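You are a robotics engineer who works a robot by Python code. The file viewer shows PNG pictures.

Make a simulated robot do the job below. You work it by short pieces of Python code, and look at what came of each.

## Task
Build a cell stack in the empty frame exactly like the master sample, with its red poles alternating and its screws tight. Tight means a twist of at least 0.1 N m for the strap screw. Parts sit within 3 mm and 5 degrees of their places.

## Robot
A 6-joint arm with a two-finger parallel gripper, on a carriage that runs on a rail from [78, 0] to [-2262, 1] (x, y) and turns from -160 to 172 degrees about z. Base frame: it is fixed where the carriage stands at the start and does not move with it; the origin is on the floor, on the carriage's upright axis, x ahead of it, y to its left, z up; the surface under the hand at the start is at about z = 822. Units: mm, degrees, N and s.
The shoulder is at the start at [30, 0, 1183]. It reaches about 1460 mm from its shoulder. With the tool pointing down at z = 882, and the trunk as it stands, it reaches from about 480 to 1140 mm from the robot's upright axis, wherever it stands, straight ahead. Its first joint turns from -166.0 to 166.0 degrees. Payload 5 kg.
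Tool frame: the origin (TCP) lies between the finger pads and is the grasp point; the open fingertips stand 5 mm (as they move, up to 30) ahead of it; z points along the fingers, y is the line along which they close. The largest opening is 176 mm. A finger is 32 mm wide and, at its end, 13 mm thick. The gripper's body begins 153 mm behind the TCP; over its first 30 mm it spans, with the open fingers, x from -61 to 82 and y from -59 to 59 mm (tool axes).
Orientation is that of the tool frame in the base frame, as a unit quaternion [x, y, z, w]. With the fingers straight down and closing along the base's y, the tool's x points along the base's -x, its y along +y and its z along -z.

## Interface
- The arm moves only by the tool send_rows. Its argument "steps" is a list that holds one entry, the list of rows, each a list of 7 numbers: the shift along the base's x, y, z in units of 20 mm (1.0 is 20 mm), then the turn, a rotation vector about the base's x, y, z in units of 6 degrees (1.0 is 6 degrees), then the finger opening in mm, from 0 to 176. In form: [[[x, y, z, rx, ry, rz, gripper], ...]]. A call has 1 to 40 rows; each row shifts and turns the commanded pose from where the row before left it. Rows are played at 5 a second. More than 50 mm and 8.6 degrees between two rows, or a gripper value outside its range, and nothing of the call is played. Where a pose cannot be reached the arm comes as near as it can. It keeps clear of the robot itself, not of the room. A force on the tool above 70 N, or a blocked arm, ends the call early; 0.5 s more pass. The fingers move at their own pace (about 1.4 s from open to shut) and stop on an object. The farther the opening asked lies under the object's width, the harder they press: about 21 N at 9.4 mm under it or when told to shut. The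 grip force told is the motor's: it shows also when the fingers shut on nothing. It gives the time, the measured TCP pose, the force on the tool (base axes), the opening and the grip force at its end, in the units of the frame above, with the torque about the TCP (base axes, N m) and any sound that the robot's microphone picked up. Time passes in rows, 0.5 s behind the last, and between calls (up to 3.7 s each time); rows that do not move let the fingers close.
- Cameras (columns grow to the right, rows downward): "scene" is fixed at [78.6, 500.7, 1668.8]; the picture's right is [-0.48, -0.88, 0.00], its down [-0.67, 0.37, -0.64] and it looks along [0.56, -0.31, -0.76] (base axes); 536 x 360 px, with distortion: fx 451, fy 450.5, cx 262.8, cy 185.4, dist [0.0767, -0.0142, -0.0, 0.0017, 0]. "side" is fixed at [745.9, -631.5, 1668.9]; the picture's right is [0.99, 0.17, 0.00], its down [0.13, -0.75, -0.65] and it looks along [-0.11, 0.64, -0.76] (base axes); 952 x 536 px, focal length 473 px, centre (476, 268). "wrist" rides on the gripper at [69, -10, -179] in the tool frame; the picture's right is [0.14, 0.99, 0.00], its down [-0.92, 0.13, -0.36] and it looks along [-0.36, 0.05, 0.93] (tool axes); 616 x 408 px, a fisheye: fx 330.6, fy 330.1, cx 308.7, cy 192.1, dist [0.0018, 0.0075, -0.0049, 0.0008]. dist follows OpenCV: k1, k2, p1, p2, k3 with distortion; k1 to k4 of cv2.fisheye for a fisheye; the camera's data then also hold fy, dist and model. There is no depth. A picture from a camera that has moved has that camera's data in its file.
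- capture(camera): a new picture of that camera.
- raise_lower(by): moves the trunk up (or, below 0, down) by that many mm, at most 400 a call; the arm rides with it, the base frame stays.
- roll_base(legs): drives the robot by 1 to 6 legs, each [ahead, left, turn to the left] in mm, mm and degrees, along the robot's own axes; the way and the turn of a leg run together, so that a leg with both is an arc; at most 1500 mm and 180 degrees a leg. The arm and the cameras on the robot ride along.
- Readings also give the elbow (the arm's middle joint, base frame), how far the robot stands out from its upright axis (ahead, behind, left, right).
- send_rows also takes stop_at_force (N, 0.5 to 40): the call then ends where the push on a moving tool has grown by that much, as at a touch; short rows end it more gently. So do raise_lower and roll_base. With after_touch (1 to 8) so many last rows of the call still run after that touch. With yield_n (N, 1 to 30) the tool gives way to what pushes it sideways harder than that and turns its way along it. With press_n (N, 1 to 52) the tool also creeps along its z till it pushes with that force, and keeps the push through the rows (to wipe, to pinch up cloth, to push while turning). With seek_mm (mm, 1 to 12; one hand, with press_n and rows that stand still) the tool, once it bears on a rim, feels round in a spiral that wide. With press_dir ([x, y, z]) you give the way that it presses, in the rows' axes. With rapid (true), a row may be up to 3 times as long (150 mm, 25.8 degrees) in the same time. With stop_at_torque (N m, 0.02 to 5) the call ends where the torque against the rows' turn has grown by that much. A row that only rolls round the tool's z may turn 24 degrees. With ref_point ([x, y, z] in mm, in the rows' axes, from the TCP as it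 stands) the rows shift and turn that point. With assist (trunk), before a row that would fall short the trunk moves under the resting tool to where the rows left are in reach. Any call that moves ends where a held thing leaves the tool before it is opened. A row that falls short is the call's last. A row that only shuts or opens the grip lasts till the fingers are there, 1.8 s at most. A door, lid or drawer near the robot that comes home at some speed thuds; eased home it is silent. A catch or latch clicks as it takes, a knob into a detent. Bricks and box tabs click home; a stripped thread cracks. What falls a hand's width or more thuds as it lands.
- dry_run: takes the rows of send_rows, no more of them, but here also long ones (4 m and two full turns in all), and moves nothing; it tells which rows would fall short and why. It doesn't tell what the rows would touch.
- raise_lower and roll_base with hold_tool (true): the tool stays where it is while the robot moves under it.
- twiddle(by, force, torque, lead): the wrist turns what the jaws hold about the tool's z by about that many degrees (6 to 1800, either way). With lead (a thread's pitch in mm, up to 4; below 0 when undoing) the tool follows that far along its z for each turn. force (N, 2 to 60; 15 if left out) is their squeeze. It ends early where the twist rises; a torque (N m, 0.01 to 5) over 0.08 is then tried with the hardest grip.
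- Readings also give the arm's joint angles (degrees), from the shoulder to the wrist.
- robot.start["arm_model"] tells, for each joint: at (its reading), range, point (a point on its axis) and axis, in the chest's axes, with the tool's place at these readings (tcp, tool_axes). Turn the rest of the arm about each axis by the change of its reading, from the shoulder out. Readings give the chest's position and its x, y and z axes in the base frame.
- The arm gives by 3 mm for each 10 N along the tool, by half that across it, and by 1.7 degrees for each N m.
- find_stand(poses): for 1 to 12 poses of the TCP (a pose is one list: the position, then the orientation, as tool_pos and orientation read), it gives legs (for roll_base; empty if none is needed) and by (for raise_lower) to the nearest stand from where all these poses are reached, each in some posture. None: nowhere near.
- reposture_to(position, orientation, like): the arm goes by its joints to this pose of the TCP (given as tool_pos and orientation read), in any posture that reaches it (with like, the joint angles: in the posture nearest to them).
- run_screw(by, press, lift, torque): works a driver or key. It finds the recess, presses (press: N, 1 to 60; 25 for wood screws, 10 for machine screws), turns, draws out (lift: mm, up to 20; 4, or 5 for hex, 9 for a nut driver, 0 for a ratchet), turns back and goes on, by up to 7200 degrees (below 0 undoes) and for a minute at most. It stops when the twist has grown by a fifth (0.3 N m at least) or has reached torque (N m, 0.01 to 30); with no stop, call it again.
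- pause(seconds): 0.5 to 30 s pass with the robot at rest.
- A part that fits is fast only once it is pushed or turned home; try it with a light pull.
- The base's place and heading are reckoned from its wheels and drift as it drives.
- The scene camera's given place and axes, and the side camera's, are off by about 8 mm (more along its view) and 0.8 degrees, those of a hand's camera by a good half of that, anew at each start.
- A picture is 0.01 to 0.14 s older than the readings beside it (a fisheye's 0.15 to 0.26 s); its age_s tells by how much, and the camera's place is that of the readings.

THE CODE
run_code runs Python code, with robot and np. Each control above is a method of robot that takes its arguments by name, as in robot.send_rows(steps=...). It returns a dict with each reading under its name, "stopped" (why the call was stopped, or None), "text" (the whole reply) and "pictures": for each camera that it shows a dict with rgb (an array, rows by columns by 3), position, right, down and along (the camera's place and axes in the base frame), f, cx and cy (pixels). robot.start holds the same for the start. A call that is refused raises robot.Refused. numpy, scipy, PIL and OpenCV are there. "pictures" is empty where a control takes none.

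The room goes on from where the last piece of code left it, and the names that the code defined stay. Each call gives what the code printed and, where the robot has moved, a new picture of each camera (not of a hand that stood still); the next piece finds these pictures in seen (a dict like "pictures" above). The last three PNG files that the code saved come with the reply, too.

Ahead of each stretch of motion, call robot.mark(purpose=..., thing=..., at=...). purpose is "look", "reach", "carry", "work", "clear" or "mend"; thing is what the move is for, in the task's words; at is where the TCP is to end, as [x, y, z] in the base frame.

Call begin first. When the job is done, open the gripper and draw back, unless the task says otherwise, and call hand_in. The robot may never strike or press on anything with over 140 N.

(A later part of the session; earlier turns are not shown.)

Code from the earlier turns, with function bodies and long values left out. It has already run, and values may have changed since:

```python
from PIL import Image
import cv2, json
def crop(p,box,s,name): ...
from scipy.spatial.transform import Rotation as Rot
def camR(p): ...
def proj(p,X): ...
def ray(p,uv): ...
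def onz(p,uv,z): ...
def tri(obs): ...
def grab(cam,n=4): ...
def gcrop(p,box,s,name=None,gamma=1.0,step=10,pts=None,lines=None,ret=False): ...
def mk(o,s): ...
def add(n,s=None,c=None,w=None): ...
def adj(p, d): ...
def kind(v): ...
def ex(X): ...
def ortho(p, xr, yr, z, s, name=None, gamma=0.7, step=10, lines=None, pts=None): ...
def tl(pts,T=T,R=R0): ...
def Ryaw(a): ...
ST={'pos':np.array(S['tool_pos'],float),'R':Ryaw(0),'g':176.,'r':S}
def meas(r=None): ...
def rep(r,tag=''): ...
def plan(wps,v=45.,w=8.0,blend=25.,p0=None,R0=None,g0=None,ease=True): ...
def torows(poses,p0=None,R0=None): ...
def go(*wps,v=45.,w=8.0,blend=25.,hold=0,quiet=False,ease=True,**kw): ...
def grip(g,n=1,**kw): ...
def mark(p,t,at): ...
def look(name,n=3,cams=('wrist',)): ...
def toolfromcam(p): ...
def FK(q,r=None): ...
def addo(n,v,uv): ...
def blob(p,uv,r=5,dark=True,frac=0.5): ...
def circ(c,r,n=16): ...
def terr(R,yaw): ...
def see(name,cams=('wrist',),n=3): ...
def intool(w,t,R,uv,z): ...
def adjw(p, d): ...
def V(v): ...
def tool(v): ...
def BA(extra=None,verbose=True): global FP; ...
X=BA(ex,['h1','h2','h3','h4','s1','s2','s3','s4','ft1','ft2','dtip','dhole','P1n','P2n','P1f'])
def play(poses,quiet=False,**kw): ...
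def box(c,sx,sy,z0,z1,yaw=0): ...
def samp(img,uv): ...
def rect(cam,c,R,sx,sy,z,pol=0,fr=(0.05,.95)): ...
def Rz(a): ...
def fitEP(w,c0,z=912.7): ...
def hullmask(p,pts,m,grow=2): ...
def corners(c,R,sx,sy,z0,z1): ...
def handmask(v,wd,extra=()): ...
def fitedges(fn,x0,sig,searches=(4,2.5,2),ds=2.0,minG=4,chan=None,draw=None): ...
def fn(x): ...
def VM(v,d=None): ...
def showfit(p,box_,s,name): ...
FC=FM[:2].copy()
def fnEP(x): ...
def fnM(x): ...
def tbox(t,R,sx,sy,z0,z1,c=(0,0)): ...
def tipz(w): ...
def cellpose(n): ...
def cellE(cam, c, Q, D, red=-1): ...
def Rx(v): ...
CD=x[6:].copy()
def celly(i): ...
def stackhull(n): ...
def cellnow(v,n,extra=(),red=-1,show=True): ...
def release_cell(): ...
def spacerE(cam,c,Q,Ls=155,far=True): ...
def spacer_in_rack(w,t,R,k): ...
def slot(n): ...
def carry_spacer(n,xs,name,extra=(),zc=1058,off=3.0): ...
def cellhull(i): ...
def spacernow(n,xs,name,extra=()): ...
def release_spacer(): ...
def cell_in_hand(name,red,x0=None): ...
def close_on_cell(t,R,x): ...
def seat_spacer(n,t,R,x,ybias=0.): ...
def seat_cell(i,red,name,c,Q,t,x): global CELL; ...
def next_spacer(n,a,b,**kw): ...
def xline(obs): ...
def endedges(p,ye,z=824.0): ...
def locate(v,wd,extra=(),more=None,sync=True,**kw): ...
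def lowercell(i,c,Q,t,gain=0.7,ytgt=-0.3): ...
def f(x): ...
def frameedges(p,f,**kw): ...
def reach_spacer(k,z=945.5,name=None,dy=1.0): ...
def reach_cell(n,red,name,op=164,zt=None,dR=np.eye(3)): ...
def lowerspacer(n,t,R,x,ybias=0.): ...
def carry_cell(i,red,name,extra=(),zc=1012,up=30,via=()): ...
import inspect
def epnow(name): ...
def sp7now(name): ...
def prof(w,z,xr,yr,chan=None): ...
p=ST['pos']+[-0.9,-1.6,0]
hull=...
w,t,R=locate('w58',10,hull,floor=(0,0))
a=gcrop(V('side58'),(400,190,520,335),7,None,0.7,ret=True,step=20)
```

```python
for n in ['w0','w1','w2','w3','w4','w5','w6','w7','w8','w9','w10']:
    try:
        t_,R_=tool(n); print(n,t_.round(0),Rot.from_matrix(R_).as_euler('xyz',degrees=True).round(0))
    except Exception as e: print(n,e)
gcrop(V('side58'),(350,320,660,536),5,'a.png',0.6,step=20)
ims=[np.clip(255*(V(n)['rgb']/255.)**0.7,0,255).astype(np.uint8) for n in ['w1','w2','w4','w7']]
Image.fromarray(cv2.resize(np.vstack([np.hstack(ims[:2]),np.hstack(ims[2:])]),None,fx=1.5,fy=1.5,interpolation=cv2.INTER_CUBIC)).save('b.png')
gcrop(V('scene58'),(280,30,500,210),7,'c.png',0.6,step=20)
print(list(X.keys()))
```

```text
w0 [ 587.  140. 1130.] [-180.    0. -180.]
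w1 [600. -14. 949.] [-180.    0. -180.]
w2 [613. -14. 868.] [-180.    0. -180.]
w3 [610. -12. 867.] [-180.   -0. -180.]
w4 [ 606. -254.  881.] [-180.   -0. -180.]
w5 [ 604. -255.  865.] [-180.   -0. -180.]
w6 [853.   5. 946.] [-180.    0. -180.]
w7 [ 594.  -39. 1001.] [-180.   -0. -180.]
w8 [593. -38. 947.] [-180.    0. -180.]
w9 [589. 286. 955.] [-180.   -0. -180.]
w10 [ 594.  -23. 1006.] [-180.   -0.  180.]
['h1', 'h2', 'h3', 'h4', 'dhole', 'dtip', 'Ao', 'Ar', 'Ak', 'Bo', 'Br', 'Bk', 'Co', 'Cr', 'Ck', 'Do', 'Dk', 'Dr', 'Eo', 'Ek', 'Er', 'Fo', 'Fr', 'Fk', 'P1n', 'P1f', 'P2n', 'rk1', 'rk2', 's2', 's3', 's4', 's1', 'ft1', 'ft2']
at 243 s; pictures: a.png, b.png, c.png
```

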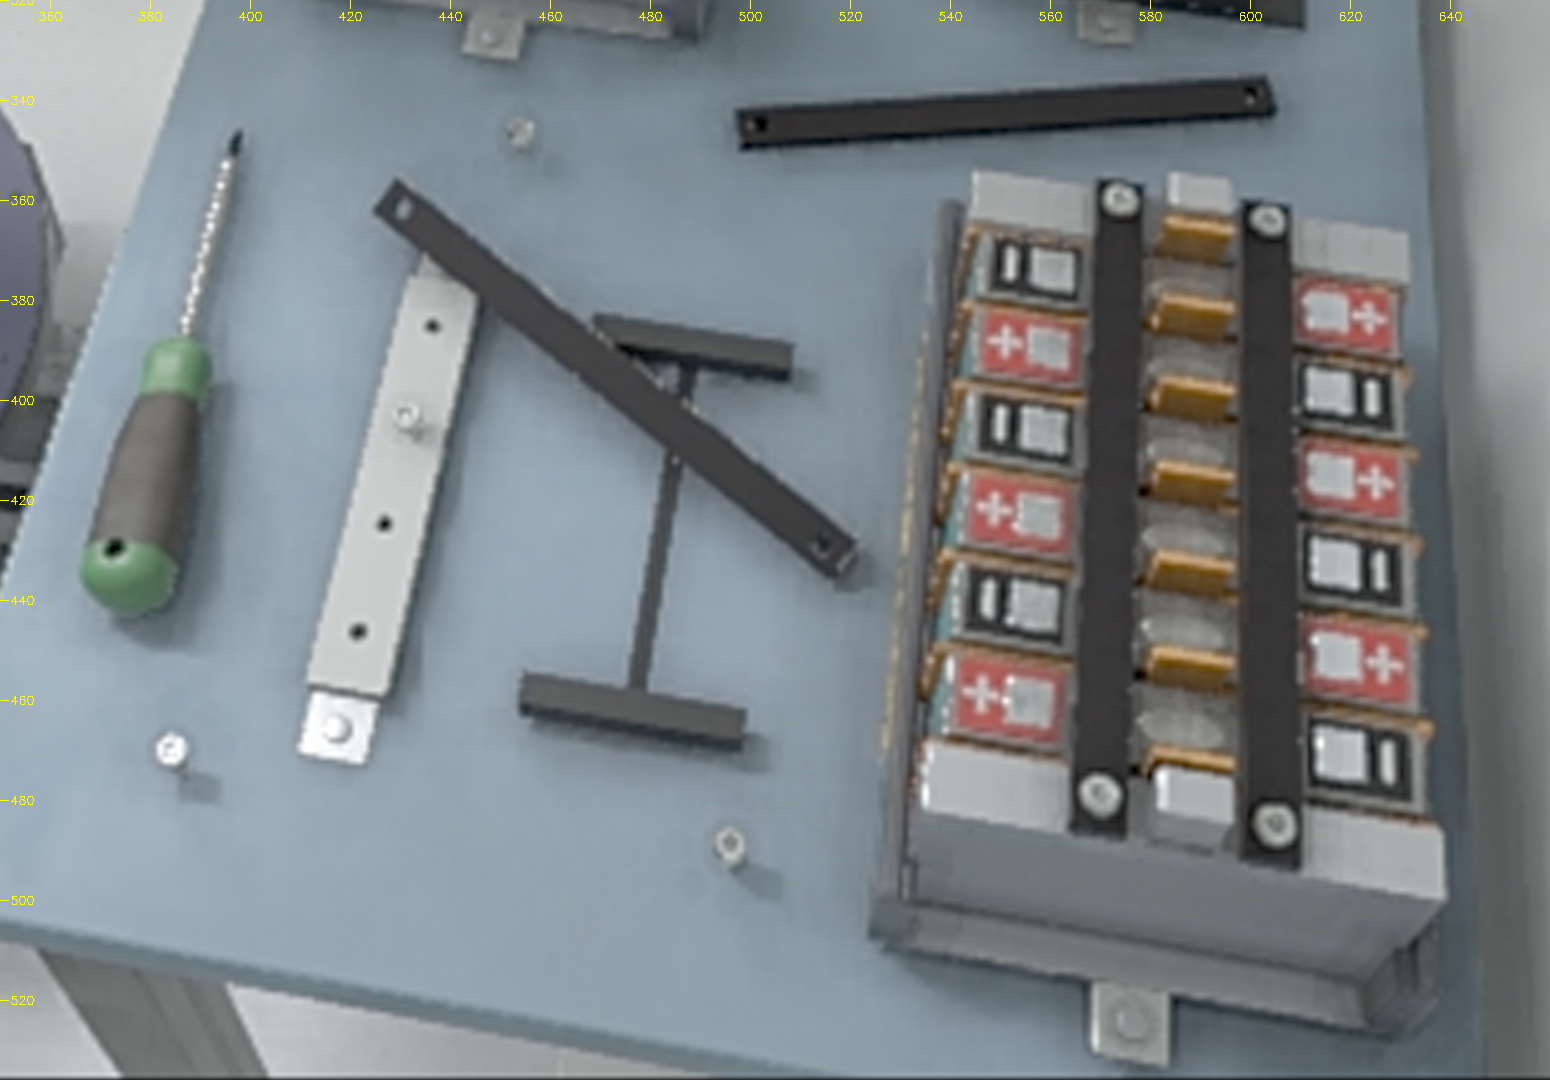

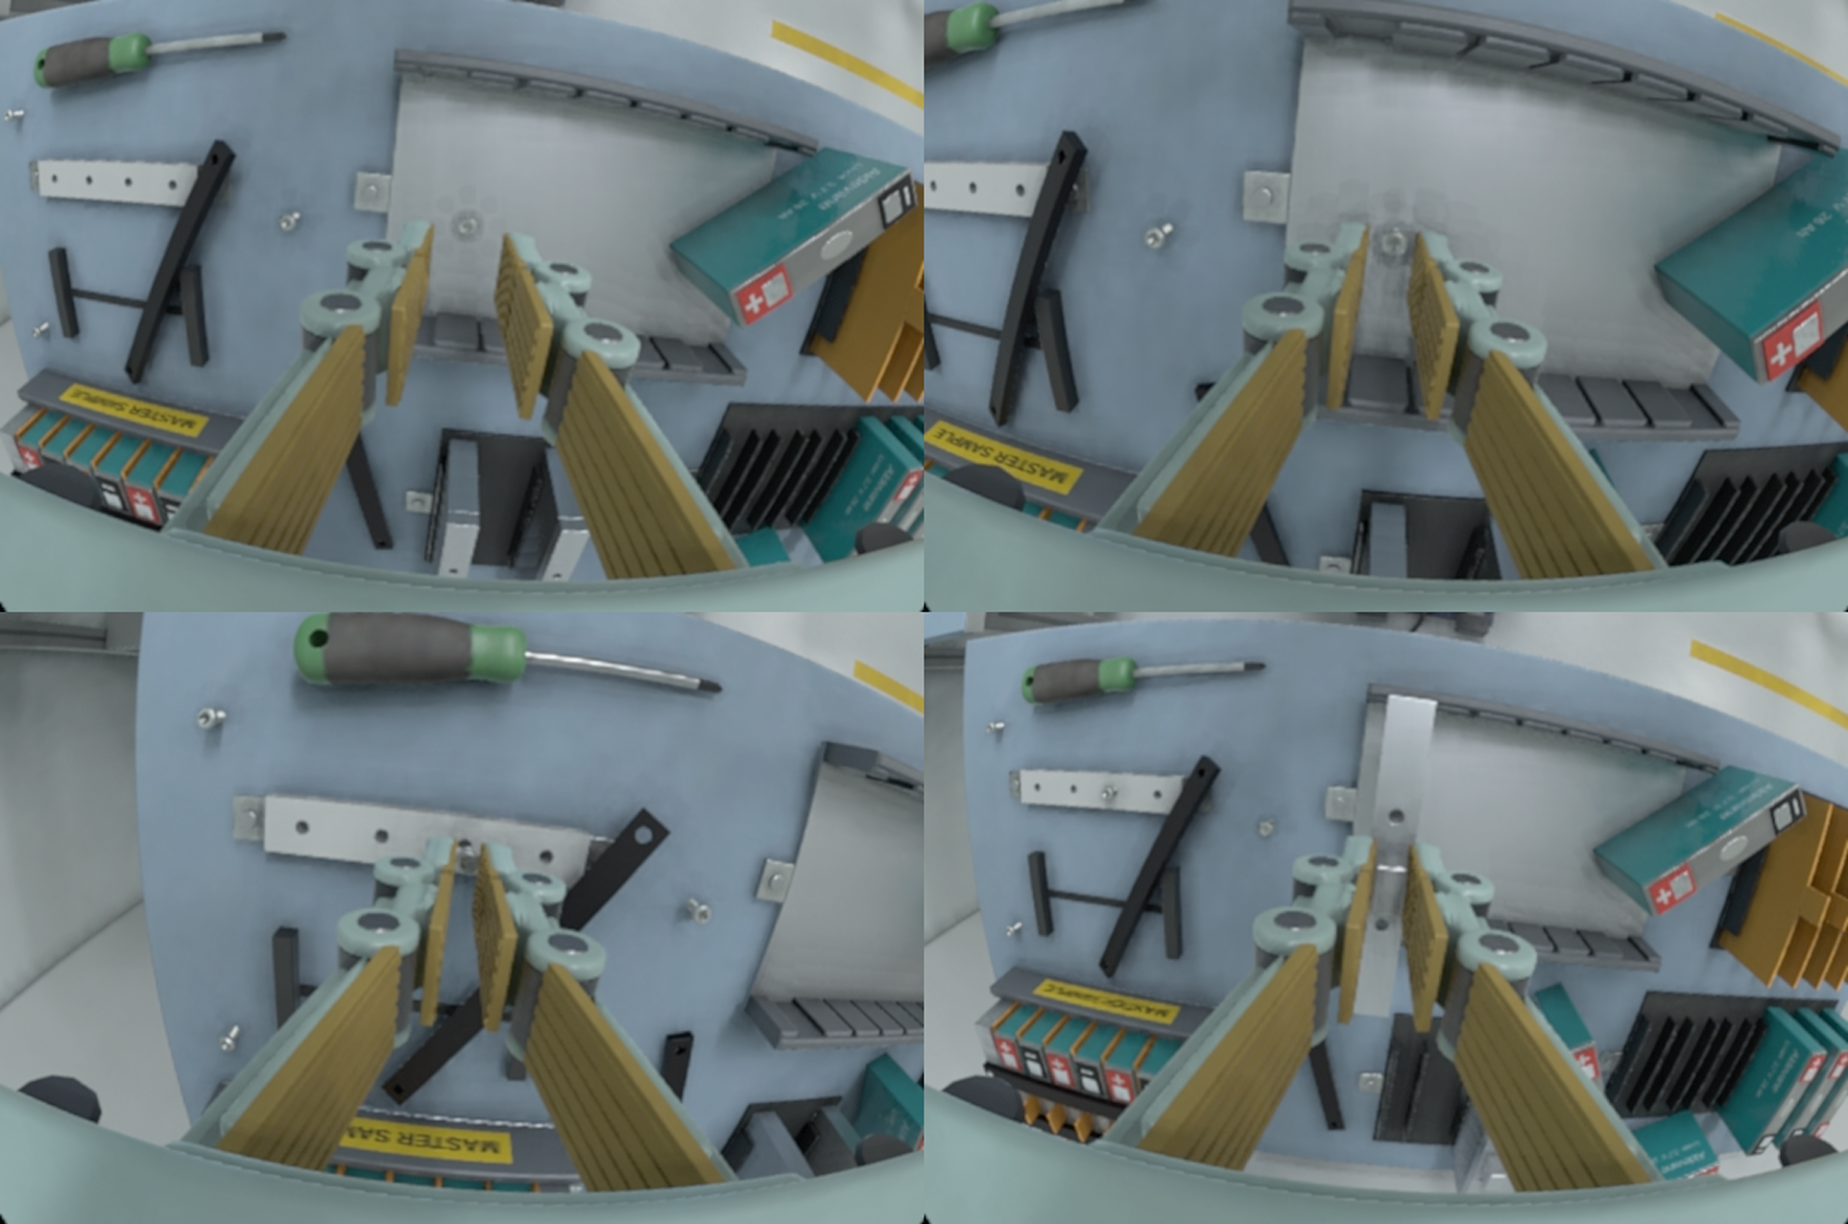

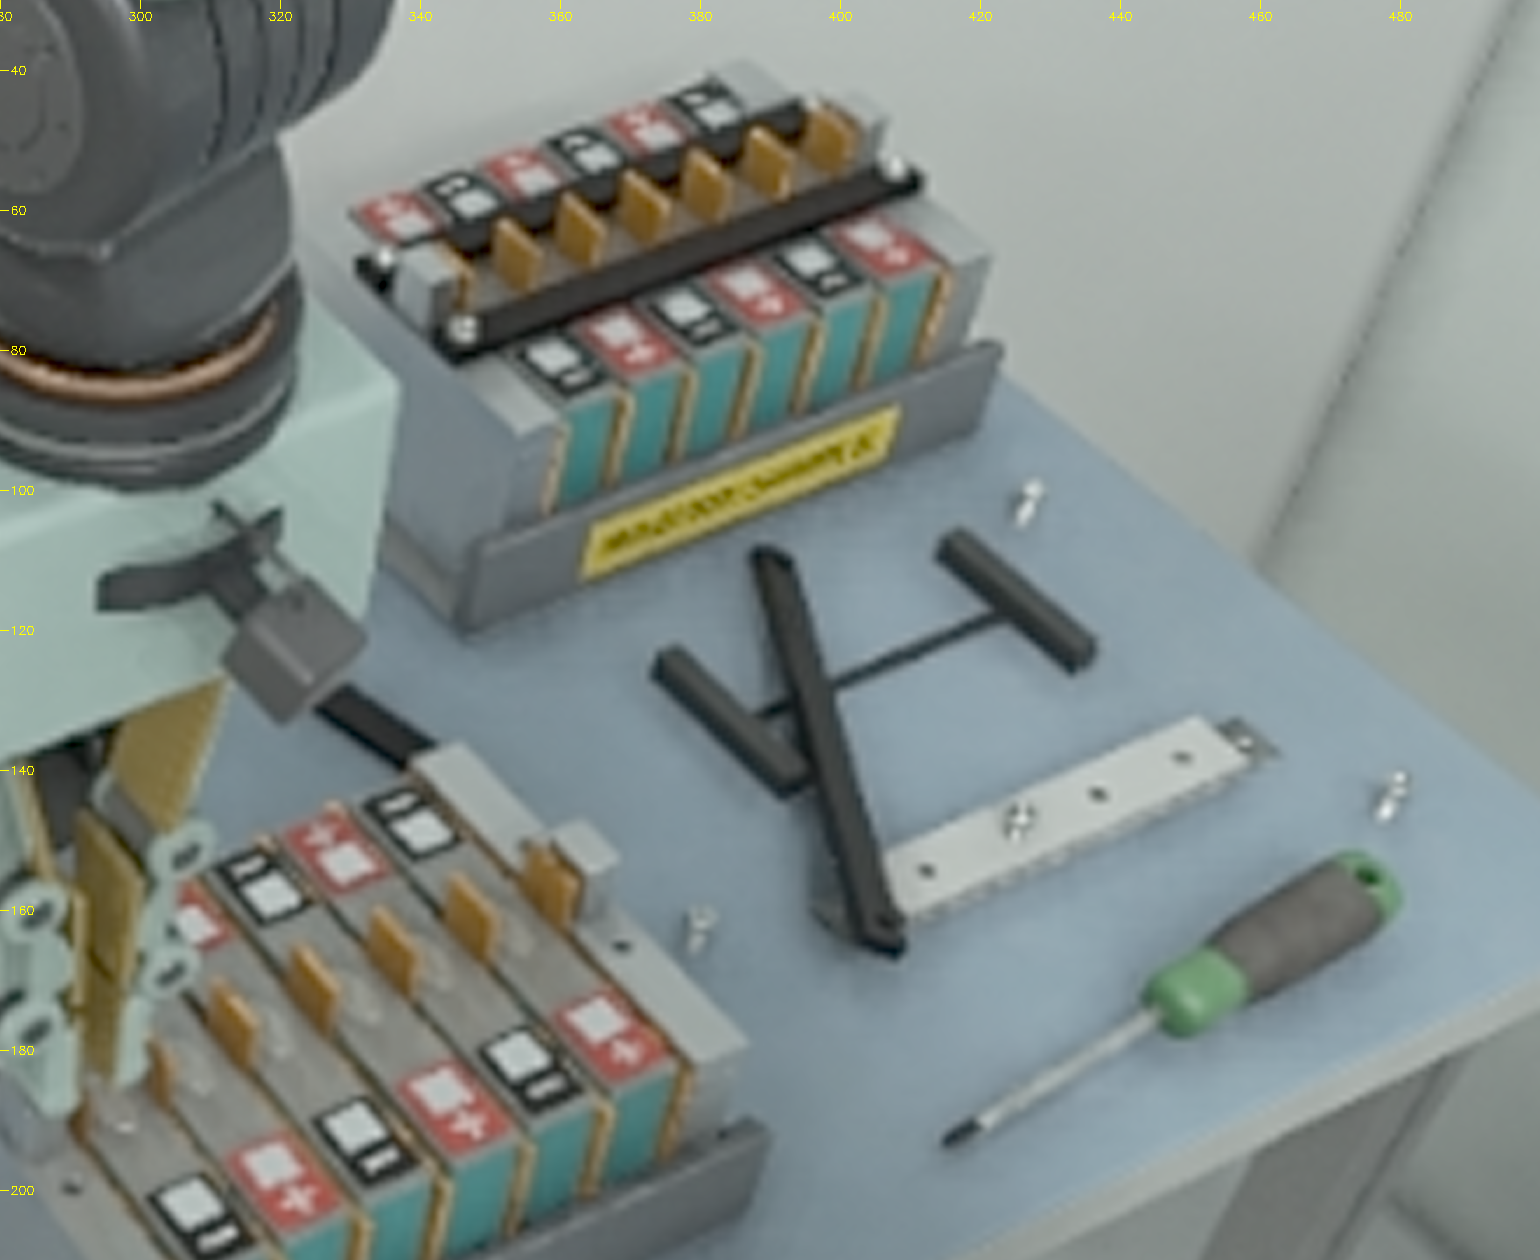

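```python
def boxE(cam,c,Q,dims,ref=None,fr=(0.04,0.96),pol=1):
    """silhouette edges of a dark box; ref=(c,Q) fixes the set"""
    c0,Q0=ref if ref is not None else (c,Q); h=np.array(dims)/2.; E=[]
    loc=Q0.T@(cam['position']-c0)
    for ax in range(3):
        a,b=[k for k in range(3) if k!=ax]
        for sa in (-1,1):
            for sb in (-1,1):
                fa=sa*loc[a]>h[a]*0+ (ref[2][a]/2 if ref is not None and len(ref)>2 else 0); fb=sb*loc[b]>0
                if fa==fb: continue
                A=np.zeros(3);A[a]=sa*h[a];A[b]=sb*h[b];B=A.copy();A[ax]=-h[ax];B[ax]=h[ax]
                out=np.zeros(3); out[a]=sa; out[b]=sb
                A,B=c+Q@(A+(B-A)*fr[0]),c+Q@(A+(B-A)*fr[1])
                sg=np.cross(B-A,Q@out)@(A-cam['position'])
                E.append((cam,A,B,(-1 if sg>0 else 1)*pol))
    return E
sd=V('side58')
for z in (826,828):
    print(onz(sd,(501.3,345),z),onz(sd,(600.2,338.8),z))
w4=V('w4')
a=tri([(sd,(430.7,361.7)),(w4,(643/1.5,(833-612)/1.5))]) if False else None
```

```text
[ 709.8290888  -100.67580377  826.        ] [912.51614727 -51.30061551 826.        ]
[ 709.91376012 -101.93359312  828.        ] [912.11991614 -52.67555418 828.        ]
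at 243 s; pictures: none, as the robot has not moved
```

```python
def Wm(v,wd,extra=()):
    p=V(v); p['mask']=handmask(v,wd,extra); return p
sd=V('side58'); sc=V('scene58')
# strap 1
w50=Wm('w50',30); w6=Wm('w6',30); 
c0=np.array([811.2,-76.0,823.0]); y0=np.degrees(np.arctan2(49.4,202.7))
cams=[sd,w50,w6]
def f1(x):
    E=[]
    for cm in cams: E+=boxE(cm,x[:3],Rz(x[3]),x[4:7],(c0,Rz(y0)))
    return E
x1,info=fitedges(f1,np.r_[c0,y0,226,18,6],[3,3,.5,2,3,1,1],searches=(5,3,2)); print(x1.round(2),info)
showfit(w50,(100,0,220,220),5,'a.png')
showfit(w6,(150,0,300,240),5,'b.png')
# strap 2
A,e=tri([(sd,(430.7,361.7)),(V('w4'),(643/1.5,(833-612)/1.5)),(V('w1'),(216/1.5,158/1.5))]); B,e2=tri([(sd,(514.6,429)),(V('w4'),(398/1.5,(1089-612)/1.5)),(V('w7'),((1107-924)/1.5,(965-612)/1.5))])
print(A,e,B,e2,np.linalg.norm(A-B))
```

```text
[813.13 -76.46 823.51  13.83 228.32  17.95   5.66] [(49, -0.34), (49, -0.26), (3, 0.07), (3, -1.22), (2, -0.21), (2, -1.48), (94, -0.21), (92, -0.26), (0, None), (6, 0.29), (0, None), (2, 0.23), (77, 0.37), (69, 0.7), (0, None), (0, None), (0, None), (0, None)]
[ 577.09732159 -172.99763745  842.98165727] [array([-0.3,  0.1]), array([0.1, 0.1]), array([0.2, 0.5])] [ 757.72877359 -275.3419782   829.86834821] [array([ 0.4, -0.1]), array([ 0.3, -0.3]), array([-0.4, -0.3])] 208.02414381665628
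at 243 s; pictures: a.png, b.png
```

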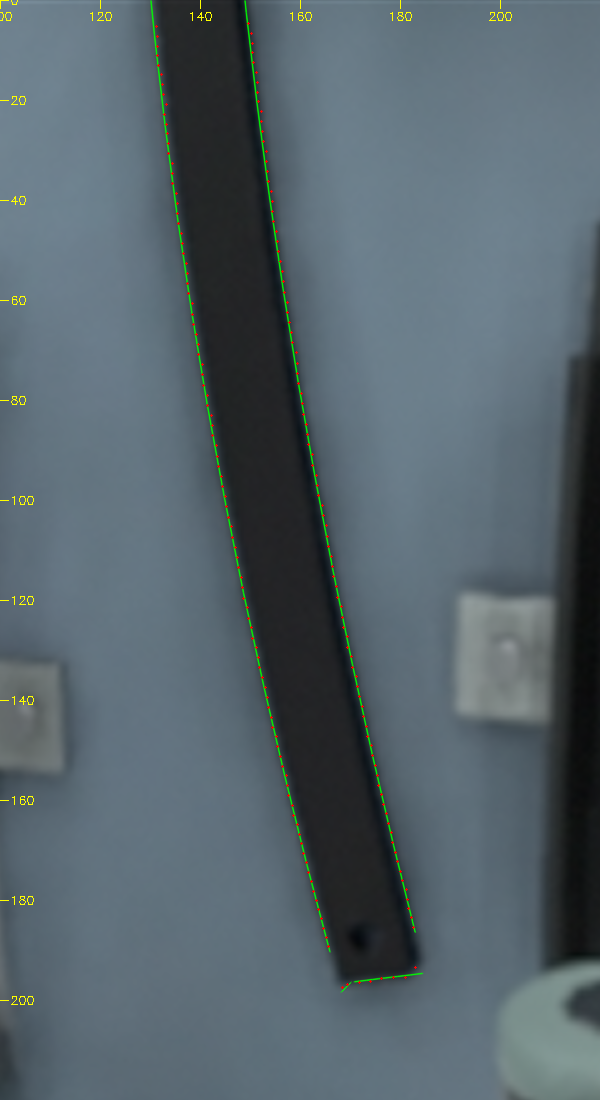

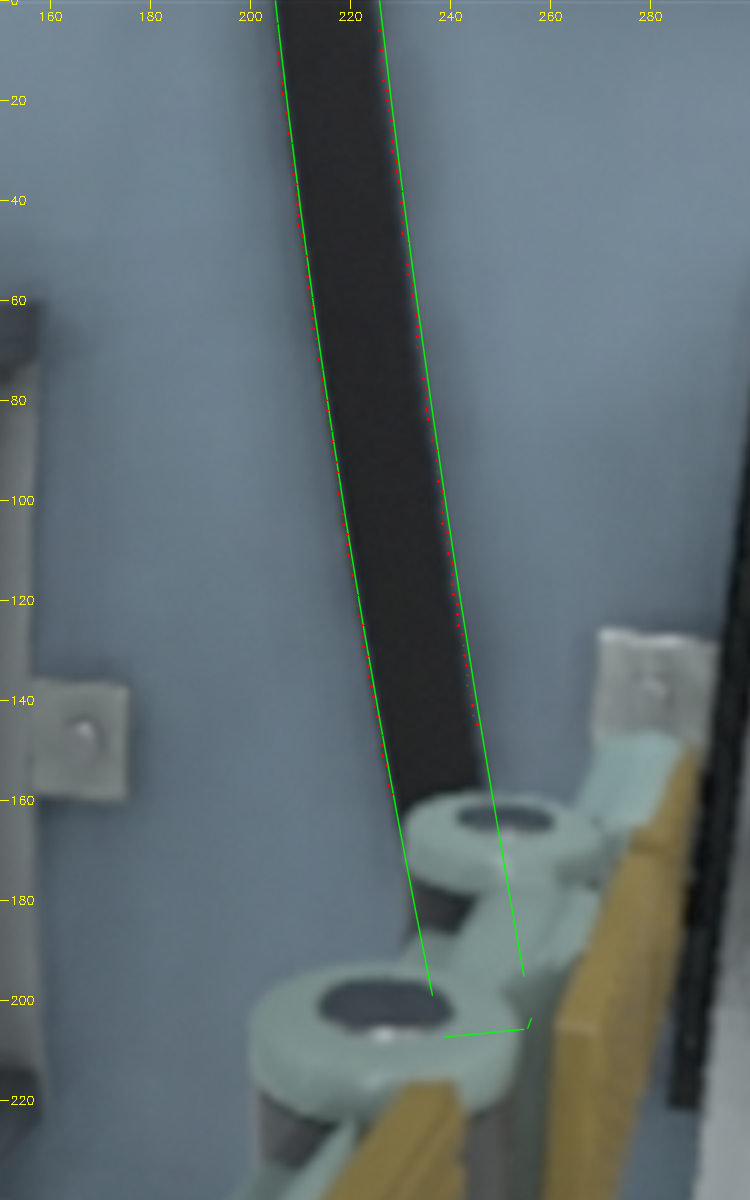

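```python
print(CD); print([ (g_,round(tipz(g_),1)) for g_ in (10,18,22,30,50,70,80,90,100,110,120)])
am=robot.start['arm_model']; print(am)
print({k:v for k,v in ST['r'].items() if k not in('pictures','text')})
```

```text
[144.20718606  26.93539794  85.55165081  38.13883376  70.10639453  11.0531523 ]
[(10, np.float64(28.1)), (18, np.float64(28.8)), (22, np.float64(29.0)), (30, np.float64(29.4)), (50, np.float64(29.7)), (70, np.float64(28.9)), (80, np.float64(28.1)), (90, np.float64(27.1)), (100, np.float64(25.8)), (110, np.float64(24.2)), (120, np.float64(22.3))]
{'at': [-14.02, 17.09, 0.0, 122.42, 0.0, 40.48, 14.02], 'range': [[-164.0, 164.0], [-84.0, 118.0], [0.0, 0.0], [2.0, 147.0], [-164.0, 164.0], [-115.0, 115.0], [-172.0, 172.0]], 'point': [[30.0, 0.0, -178.0], [30.0, 0.0, 0.0], [85.6, 13.9, 186.3], [257.0, 56.7, 607.7], [385.0, 88.6, 522.4], [586.5, 138.9, 279.1], [586.5, 138.9, 209.1]], 'axis': [[0.0, 0.0, -1.0], [-0.2423, 0.9702, 0.0], [0.0, 0.0, 0.0], [-0.2423, 0.9702, 0.0], [0.6299, 0.1573, -0.7606], [-0.2422, 0.9702, 0.0], [0.0, 0.0, -1.0]], 'slides': [False, False, False, False, False, False, False], 'tcp': [586.5, 139.0, -53.9], 'tool_axes': [[-1.0, -0.0001, 0.0], [-0.0001, 1.0, 0.0], [0.0, 0.0, -1.0]]}
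{'stopped': None, 'clock': 242.7, 'tool_pos': [591.8, 155.9, 965.4], 'orientation': [0.001, 1.0, -0.001, 0.001], 'force': [-0.6, 1.0, -0.4], 'mean force': [-0.33, -0.04, 0.04], 'torque': [0.0, 0.0, -0.02], 'width': 9.9, 'gripper_force': 0.2, 'joint angles': [-15.5, 30.5, 0.0, 127.8, -0.5, 21.7, 16.1], 'elbow': [387.6, 100.5, 1721.3], "joints allow a turn about the tool's z of": [150.0, -190.0], 'trunk travel left (down, up)': [-150.0, 200.0], 'robot x, y, heading': [-1.3, 0.7, -0.1], 'stands out': [658.0, 2492.0, 346.0, 247.0], 'chest position': [-0.3, -0.9, 1183.4], 'chest axes': [[1.0, 0.0, 0.0], [0.0, 1.0, 0.0], [0.0, 0.0, 1.0]]}
at 243 s; pictures: none, as the robot has not moved
```

```python
S1=x1.copy()
g=np.array([S1[0],S1[1],851.3]); mark('reach','strap',g); p=ST['pos']; Rs=Ryaw(S1[3])
go((p+[0,0,22],None,10,15),([p[0]+60,p[1]-50,992],Ryaw(3),32),([735,-5,985],Ryaw(9),32),([g[0],g[1],915],Rs,32),(g+[0,0,14],None,32,22),(g,None,32,7),v=45,blend=22,hold=3)
w,t,R=see('w59'); w['mask']=handmask('w59',32)
SD=np.array([228.3,18,5.8])
def strapfit(w,t,R,x0,sig=(3,2,1,1,.3,.3),searches=(5,3,2),views=()):
    D=np.diag([-1,1,-1.]); pose=lambda x:(t+R@x[:3],R@Rz(x[3])@Rx([x[4],x[5],0])@D); ref=pose(x0)
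    x,info=fitedges(lambda x:sum([boxE(cm,*pose(x),SD,ref) for cm in (w,)+tuple(views)],[]),x0,sig,searches=searches,ds=1.5)
    c,Q=pose(x); print('strap in tool',x.round(2),info); print('centre',c.round(2),'yaw',np.degrees(np.arctan2(Q[1,0],Q[0,0])).round(2)); return x,c,Q
x,c,Q=strapfit(w,t,R,np.r_[R.T@(S1[:3]-t),0,0,0],sig=(3,2,.5,1,.1,.1))
showfit(w,(240,0,380,330),3.5,'a.png')
```

```text
t 246.4 pos [812.5 -78.  851.3] err [-0.6 -1.5  0. ] rerr [ 0.01 -0.11 -0.16] F [-0.4, -0.3, 0.2] T [0.0, -0.03, -0.03] w 32.0 gf 0.0 stop None {}
w59 tool [813.7  -77.47 852.63] cmd [813.13 -76.46 851.3 ] d [ 0.58 -1.01  1.33] rerr [-0.13 -0.08 -0.24]
strap in tool [-2.53  2.04 31.62 -0.05 -0.09  0.08] [(186, -0.21), (172, 0.18), (0, None), (13, -0.04), (2, 0.38), (2, 0.0)]
centre [815.73 -74.96 821.01] yaw 13.64
at 246 s; pictures: scene, wrist, side, a.png
```

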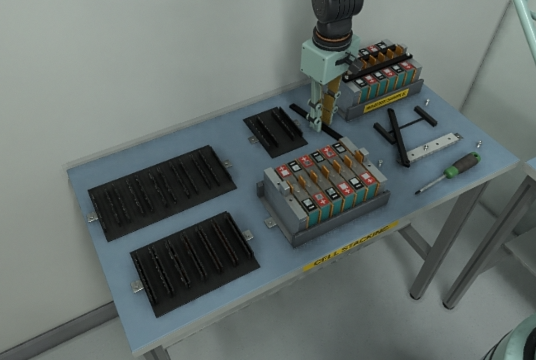

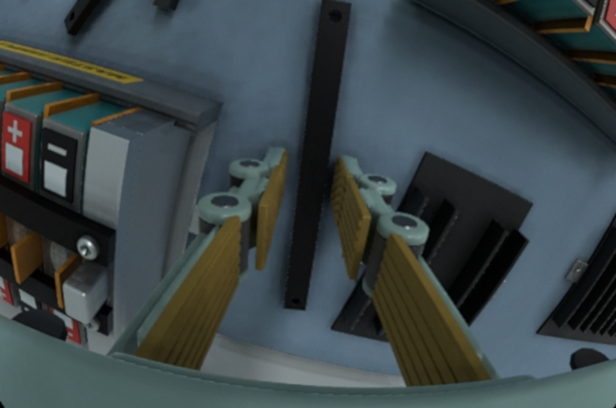

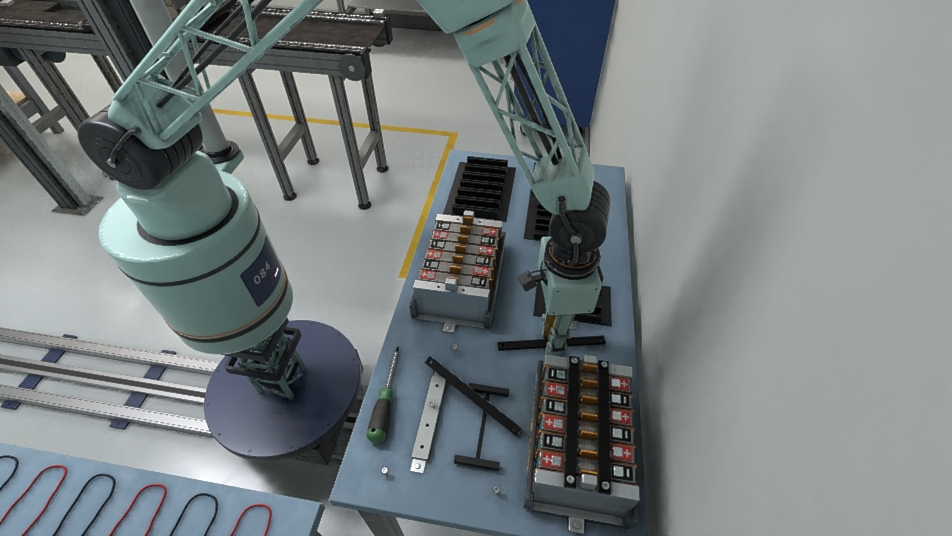

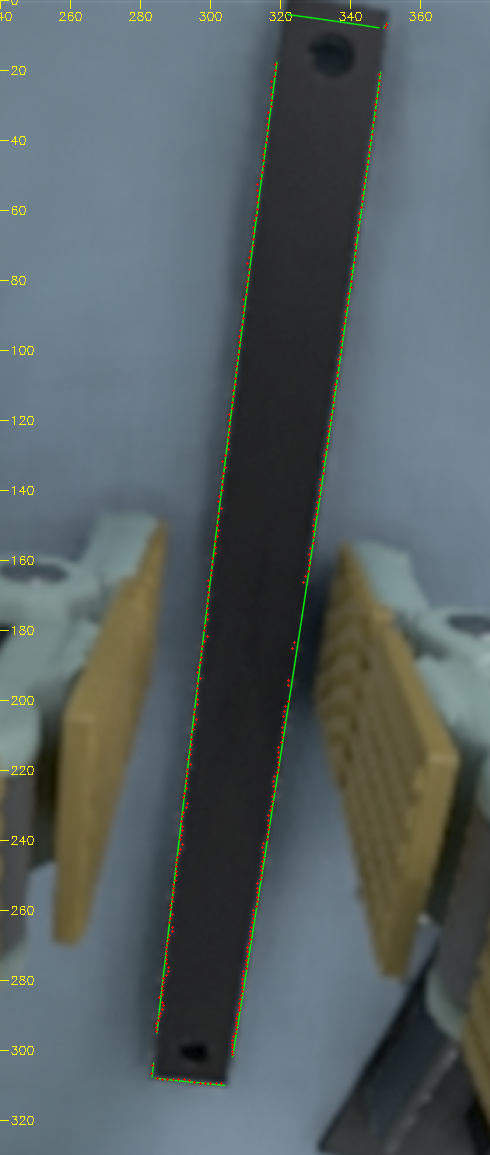

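```python
gcrop(w,(310,0,360,35),14,'a.png',0.45,step=5); gcrop(w,(275,285,320,320),14,'b.png',0.45,step=5)
for zt in (25,26,27,28):
    a=intool(w,t,R,(335,15.5),zt); b=intool(w,t,R,(295.3,300.8),zt); e0=intool(w,t,R,(336,1.8),zt); e1=intool(w,t,R,(294,309.2),zt)
    print(zt,a.round(2),b.round(2),np.linalg.norm(a-b).round(2),'ends',e0.round(2),e1.round(2))
gcrop(w,(0,150,160,340),6,'c.png',0.6,step=20)
```

```text
25 [103.67   2.13  25.  ] [-104.24    1.93   25.  ] 207.9 ends [112.4    1.61  25.  ] [-113.47    1.83   25.  ]
26 [103.83   2.18  26.  ] [-105.09    1.99   26.  ] 208.92 ends [112.62   1.67  26.  ] [-114.37    1.89   26.  ]
27 [104.     2.24  27.  ] [-105.94    2.04   27.  ] 209.94 ends [112.83   1.72  27.  ] [-115.26    1.94   27.  ]
28 [104.17   2.29  28.  ] [-106.79    2.1    28.  ] 210.96 ends [113.04   1.77  28.  ] [-116.16    1.99   28.  ]
at 246 s; pictures: a.png, b.png, c.png
```

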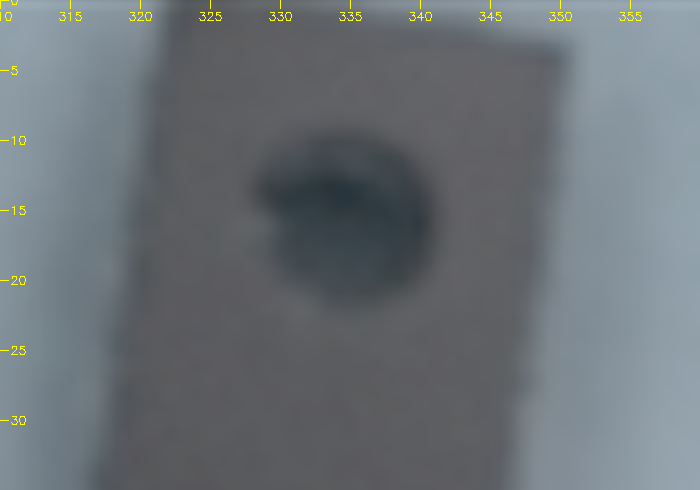

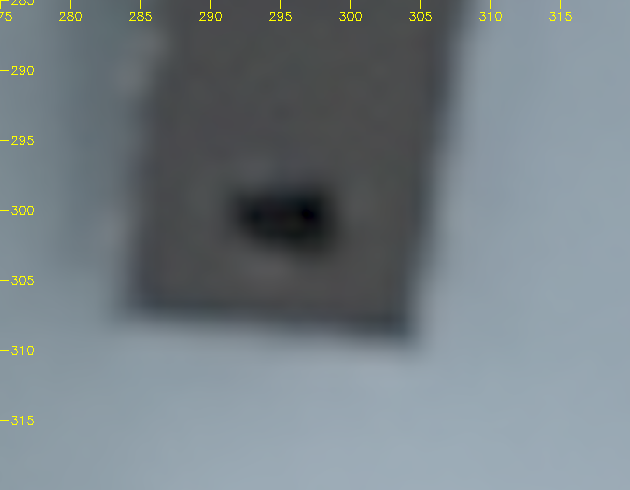

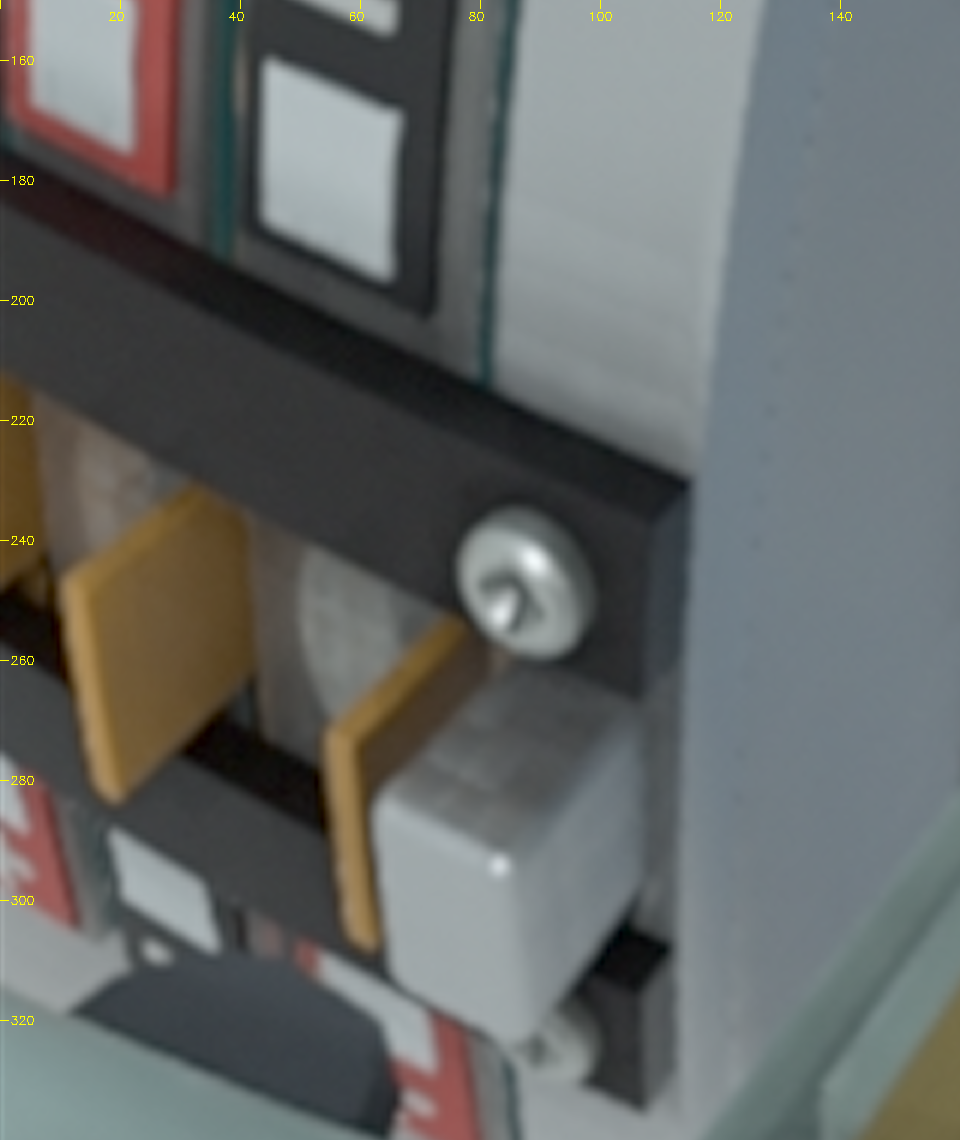

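```python
p=ST['pos']+[-0.4,1.6,-1.0]
play([(p,ST['R'],0),(p,ST['R'],0),(p,ST['R'],0)])
xt=FC[0]+39.5
mark('carry','strap',[xt,FC[1],945]); p=ST['pos']; Y9=Ryaw(-90)
go((p+[0,0,30],None,None,14),([p[0]-3,p[1]+5,985],None,None,32),([xt+25,FC[1]-18,990],Ryaw(-82)),([xt,FC[1]+0.5,972],Y9,None,12),v=45,w=8,blend=20,hold=3)
HULL=[corners(np.array([FC[0],FC[1],0]),np.eye(3),157,228,823,914),corners(np.array([FC[0],FC[1],0]),np.eye(3),25,222,910,938)]
w,t,R=see('w60',('wrist','scene','side'))
gcrop(w,(130,0,480,400),3.2,'a.png',0.6,step=20)
```

```text
t 247.1 pos [813.1 -76.1 849.9] err [ 0.4 -1.2 -0.4] rerr [ 0.01 -0.11 -0.16] F [0.2, -0.7, 0.1] T [0.0, -0.02, 0.01] w 17.7 gf 20.5 stop None {}
 t 252.2 pos [632.9  63.5 971.2] err [-0.  -2.3 -0.8] rerr [ 0.08  0.41 -0.16] F [-0.3, -0.1, -0.9] T [0.02, 0.02, 0.0] w 17.7 gf 20.6 stop None {}
w60 tool [633.03  63.11 971.89] cmd [632.9   65.84 972.  ] d [ 0.12 -2.72 -0.11] rerr [ 0.2   0.44 -0.08]
at 252 s; pictures: scene, wrist, side, a.png
```

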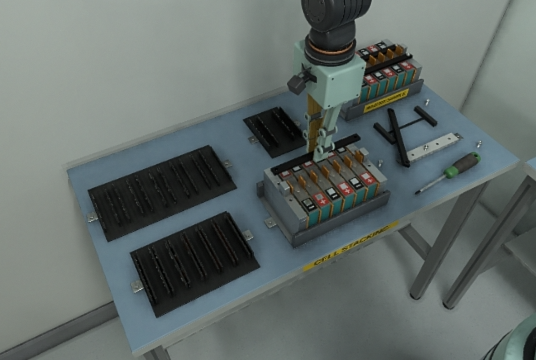

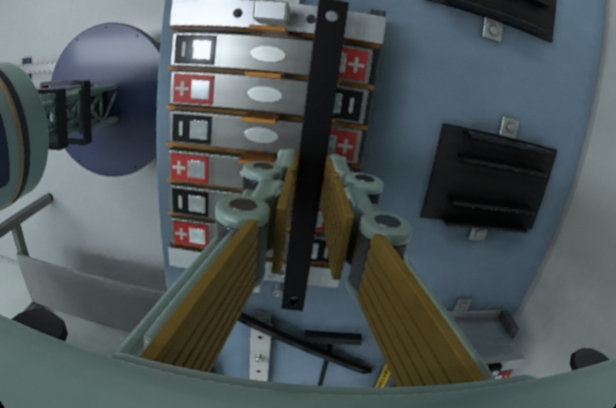

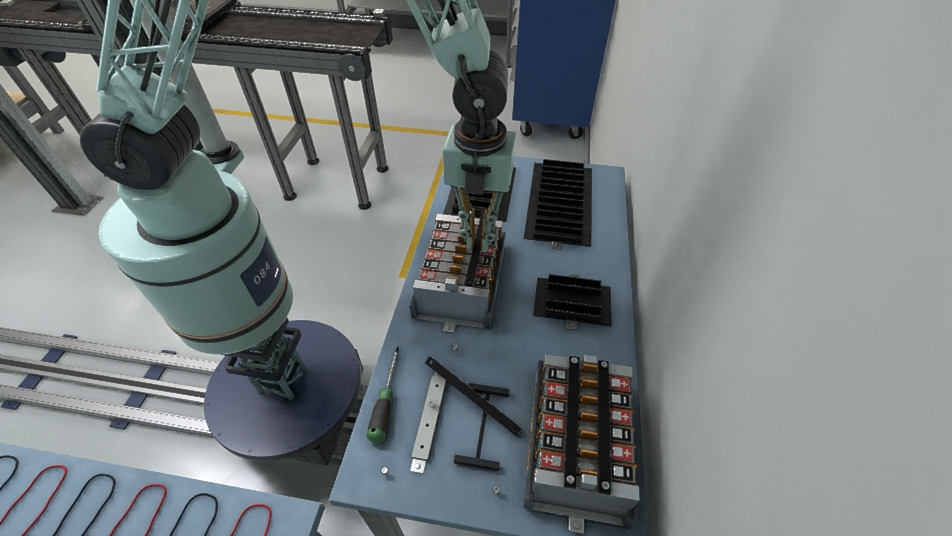

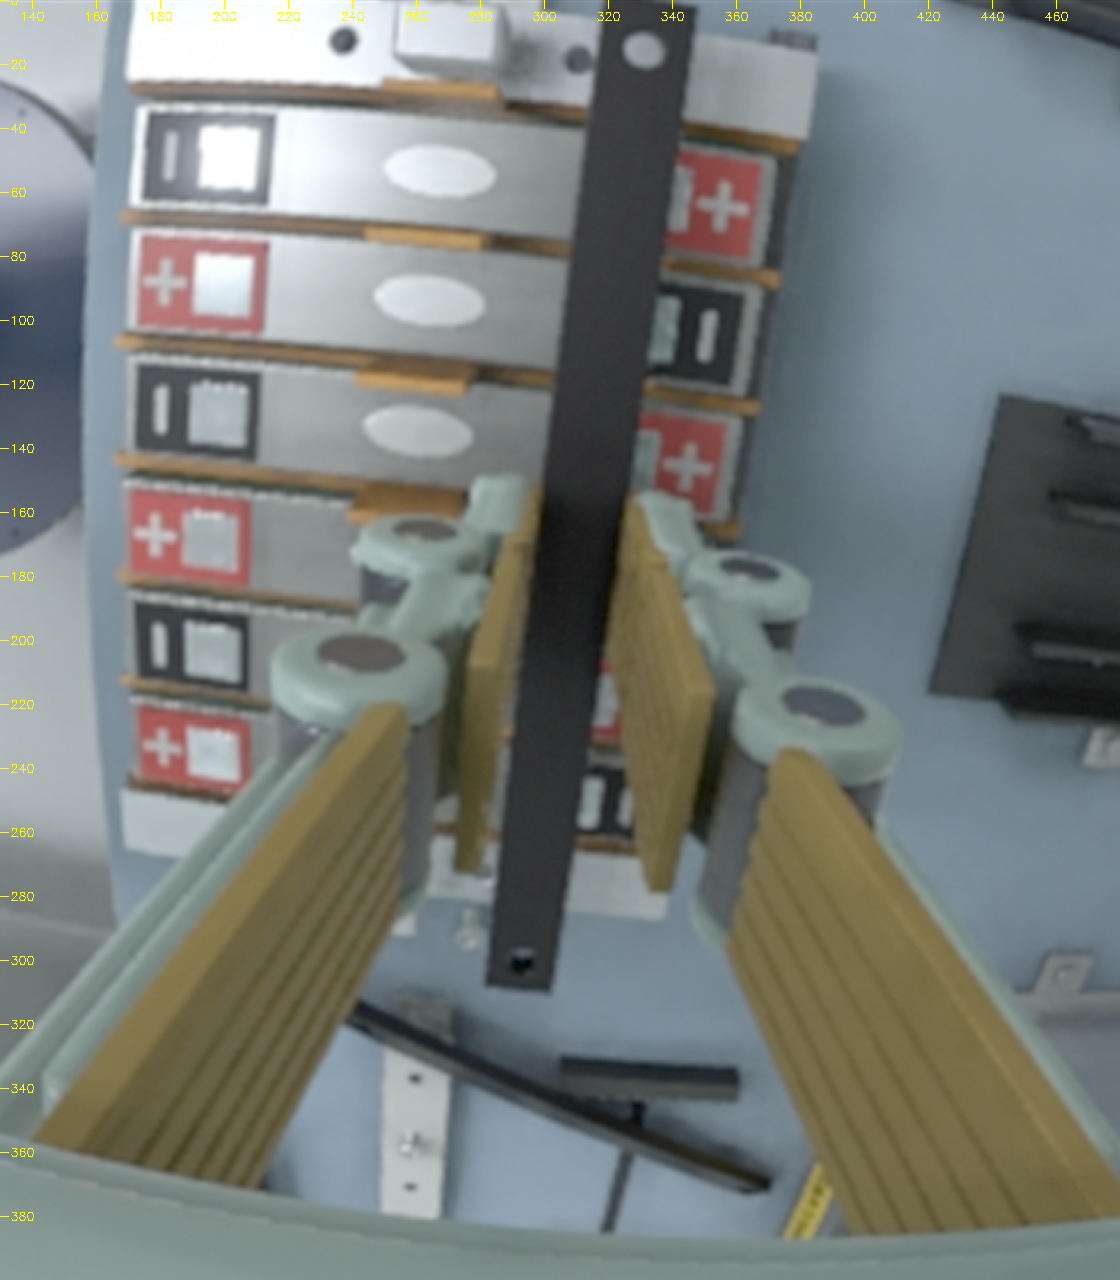

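```python
o=np.r_[FC,0]
SD=np.array([226.3,18,6.0])
def epE(w,x,z=913.5):
    # x: dx1,dy1,yaw1,dx2,dy2,yaw2
    E=[]
    for k,s in ((0,-1),(3,1)):
        c=np.array([FC[0]+x[k],FC[1]+s*103.5+x[k+1],z]); E+=rect(w,c,Rz(x[k+2]),156,20.1,0,1)
    return E
def epview(name,wd,extra=(),show='b.png'):
    t,R=tool(name); w=V(name)
    tabs=[corners(np.array([FC[0],FC[1]+s*101,0]),np.eye(3),26,22,912,938) for s in (-1,1)]
    w['mask']=handmask(name,wd,tabs+list(extra))
    x,info=fitedges(lambda x:epE(w,x),np.zeros(6),[2,2,.5,2,2,.5],searches=(4,2.5,2),ds=1.5)
    print('EP1 dx,y,yaw',(x[:3]+[0,-103.5,0]).round(2),'EP2',(x[3:]+[0,103.5,0]).round(2),info)
    if show: showfit(w,(130,0,480,330),3.2,show)
    return x
t,R=tool('w60'); w=V('w60')
xe=epview('w60',18,[corners(t,R,228,20,24,32)])
for uv in ((237.3,12.5),(310.8,18.7)):
    print((onz(w,blob(w,uv,4),913.5)-o).round(2))
for zt in (24,25):
    a=intool(w,t,R,(331.4,15.3),zt); b=intool(w,t,R,(292.6,300.8),zt); e1=intool(w,t,R,(292,309.3),zt)
    print(zt,a.round(2),b.round(2),e1.round(2),(t+R@a-o).round(2),(t+R@b-o).round(2))
```

```text
EP1 dx,y,yaw [   0.01 -103.25   -0.08] EP2 [  1.05 102.61  -0.01] [(9, 0.11), (0, None), (3, 0.2), (0, None), (69, 0.04), (16, -0.05), (22, 0.08), (13, -0.09)]
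[-24.73 102.66 913.5 ]
[ 26.53 102.4  913.5 ]
24 [103.3   -0.06  24.  ] [-103.68   -0.24   24.  ] [-112.91    0.19   24.  ] [ 39.53 101.16 948.25] [  39.05 -105.82  947.53]
25 [103.47  -0.01  25.  ] [-104.53   -0.19   25.  ] [-113.81    0.23   25.  ] [ 39.57 101.33 947.25] [  39.08 -106.67  946.52]
at 252 s; pictures: b.png
```

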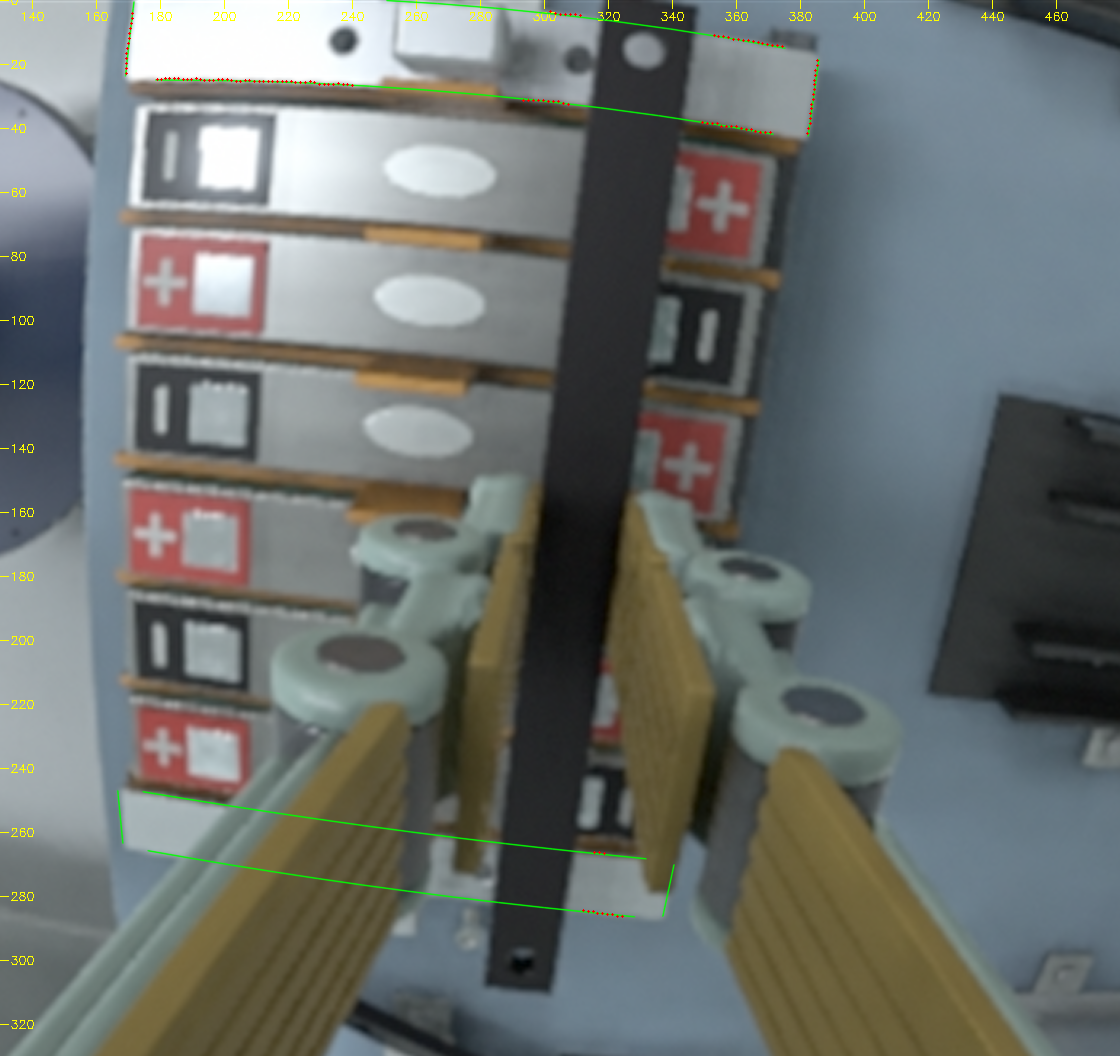

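```python
p=ST['pos']+[0.3,1.5,0]
r=go((p+[0,0,-4],None,None,4),([p[0],p[1],949],None,None,5),([p[0],p[1],941],None,None,2),blend=1,ease=False,stop_at_force=3)
w,t,R=see('w61',('wrist','scene','side'))
xe=epview('w61',18,[corners(t,R,228,20,24,32)])
gcrop(w,(220,0,380,60),9,'a.png',0.6,step=10); gcrop(w,(260,260,350,330),12,'c.png',0.6,step=10)
```

```text
t 254.0 pos [631.9  65.4 948.6] err [-1.3 -1.9 -1. ] rerr [-0.16 -0.   -0.16] F [0.1, 0.3, -1.3] T [-0.02, 0.01, 0.01] w 17.7 gf 20.4 stop stopped in row 7: the force on the tool changed by as much as was asked; the commanded pose now lies on the row's line, as far along as the tool got {}
w61 tool [632.09  64.79 950.36] cmd [633.2   67.34 949.6 ] d [-1.11 -2.55  0.76] rerr [-0.22  0.05 -0.12]
EP1 dx,y,yaw [   0.01 -103.45   -0.15] EP2 [  0.21 102.2   -0.14] [(11, 0.07), (0, None), (8, 0.02), (0, None), (81, -0.04), (17, -0.2), (17, -0.07), (12, -0.87)]
at 254 s; pictures: scene, wrist, side, b.png, a.png, c.png
```

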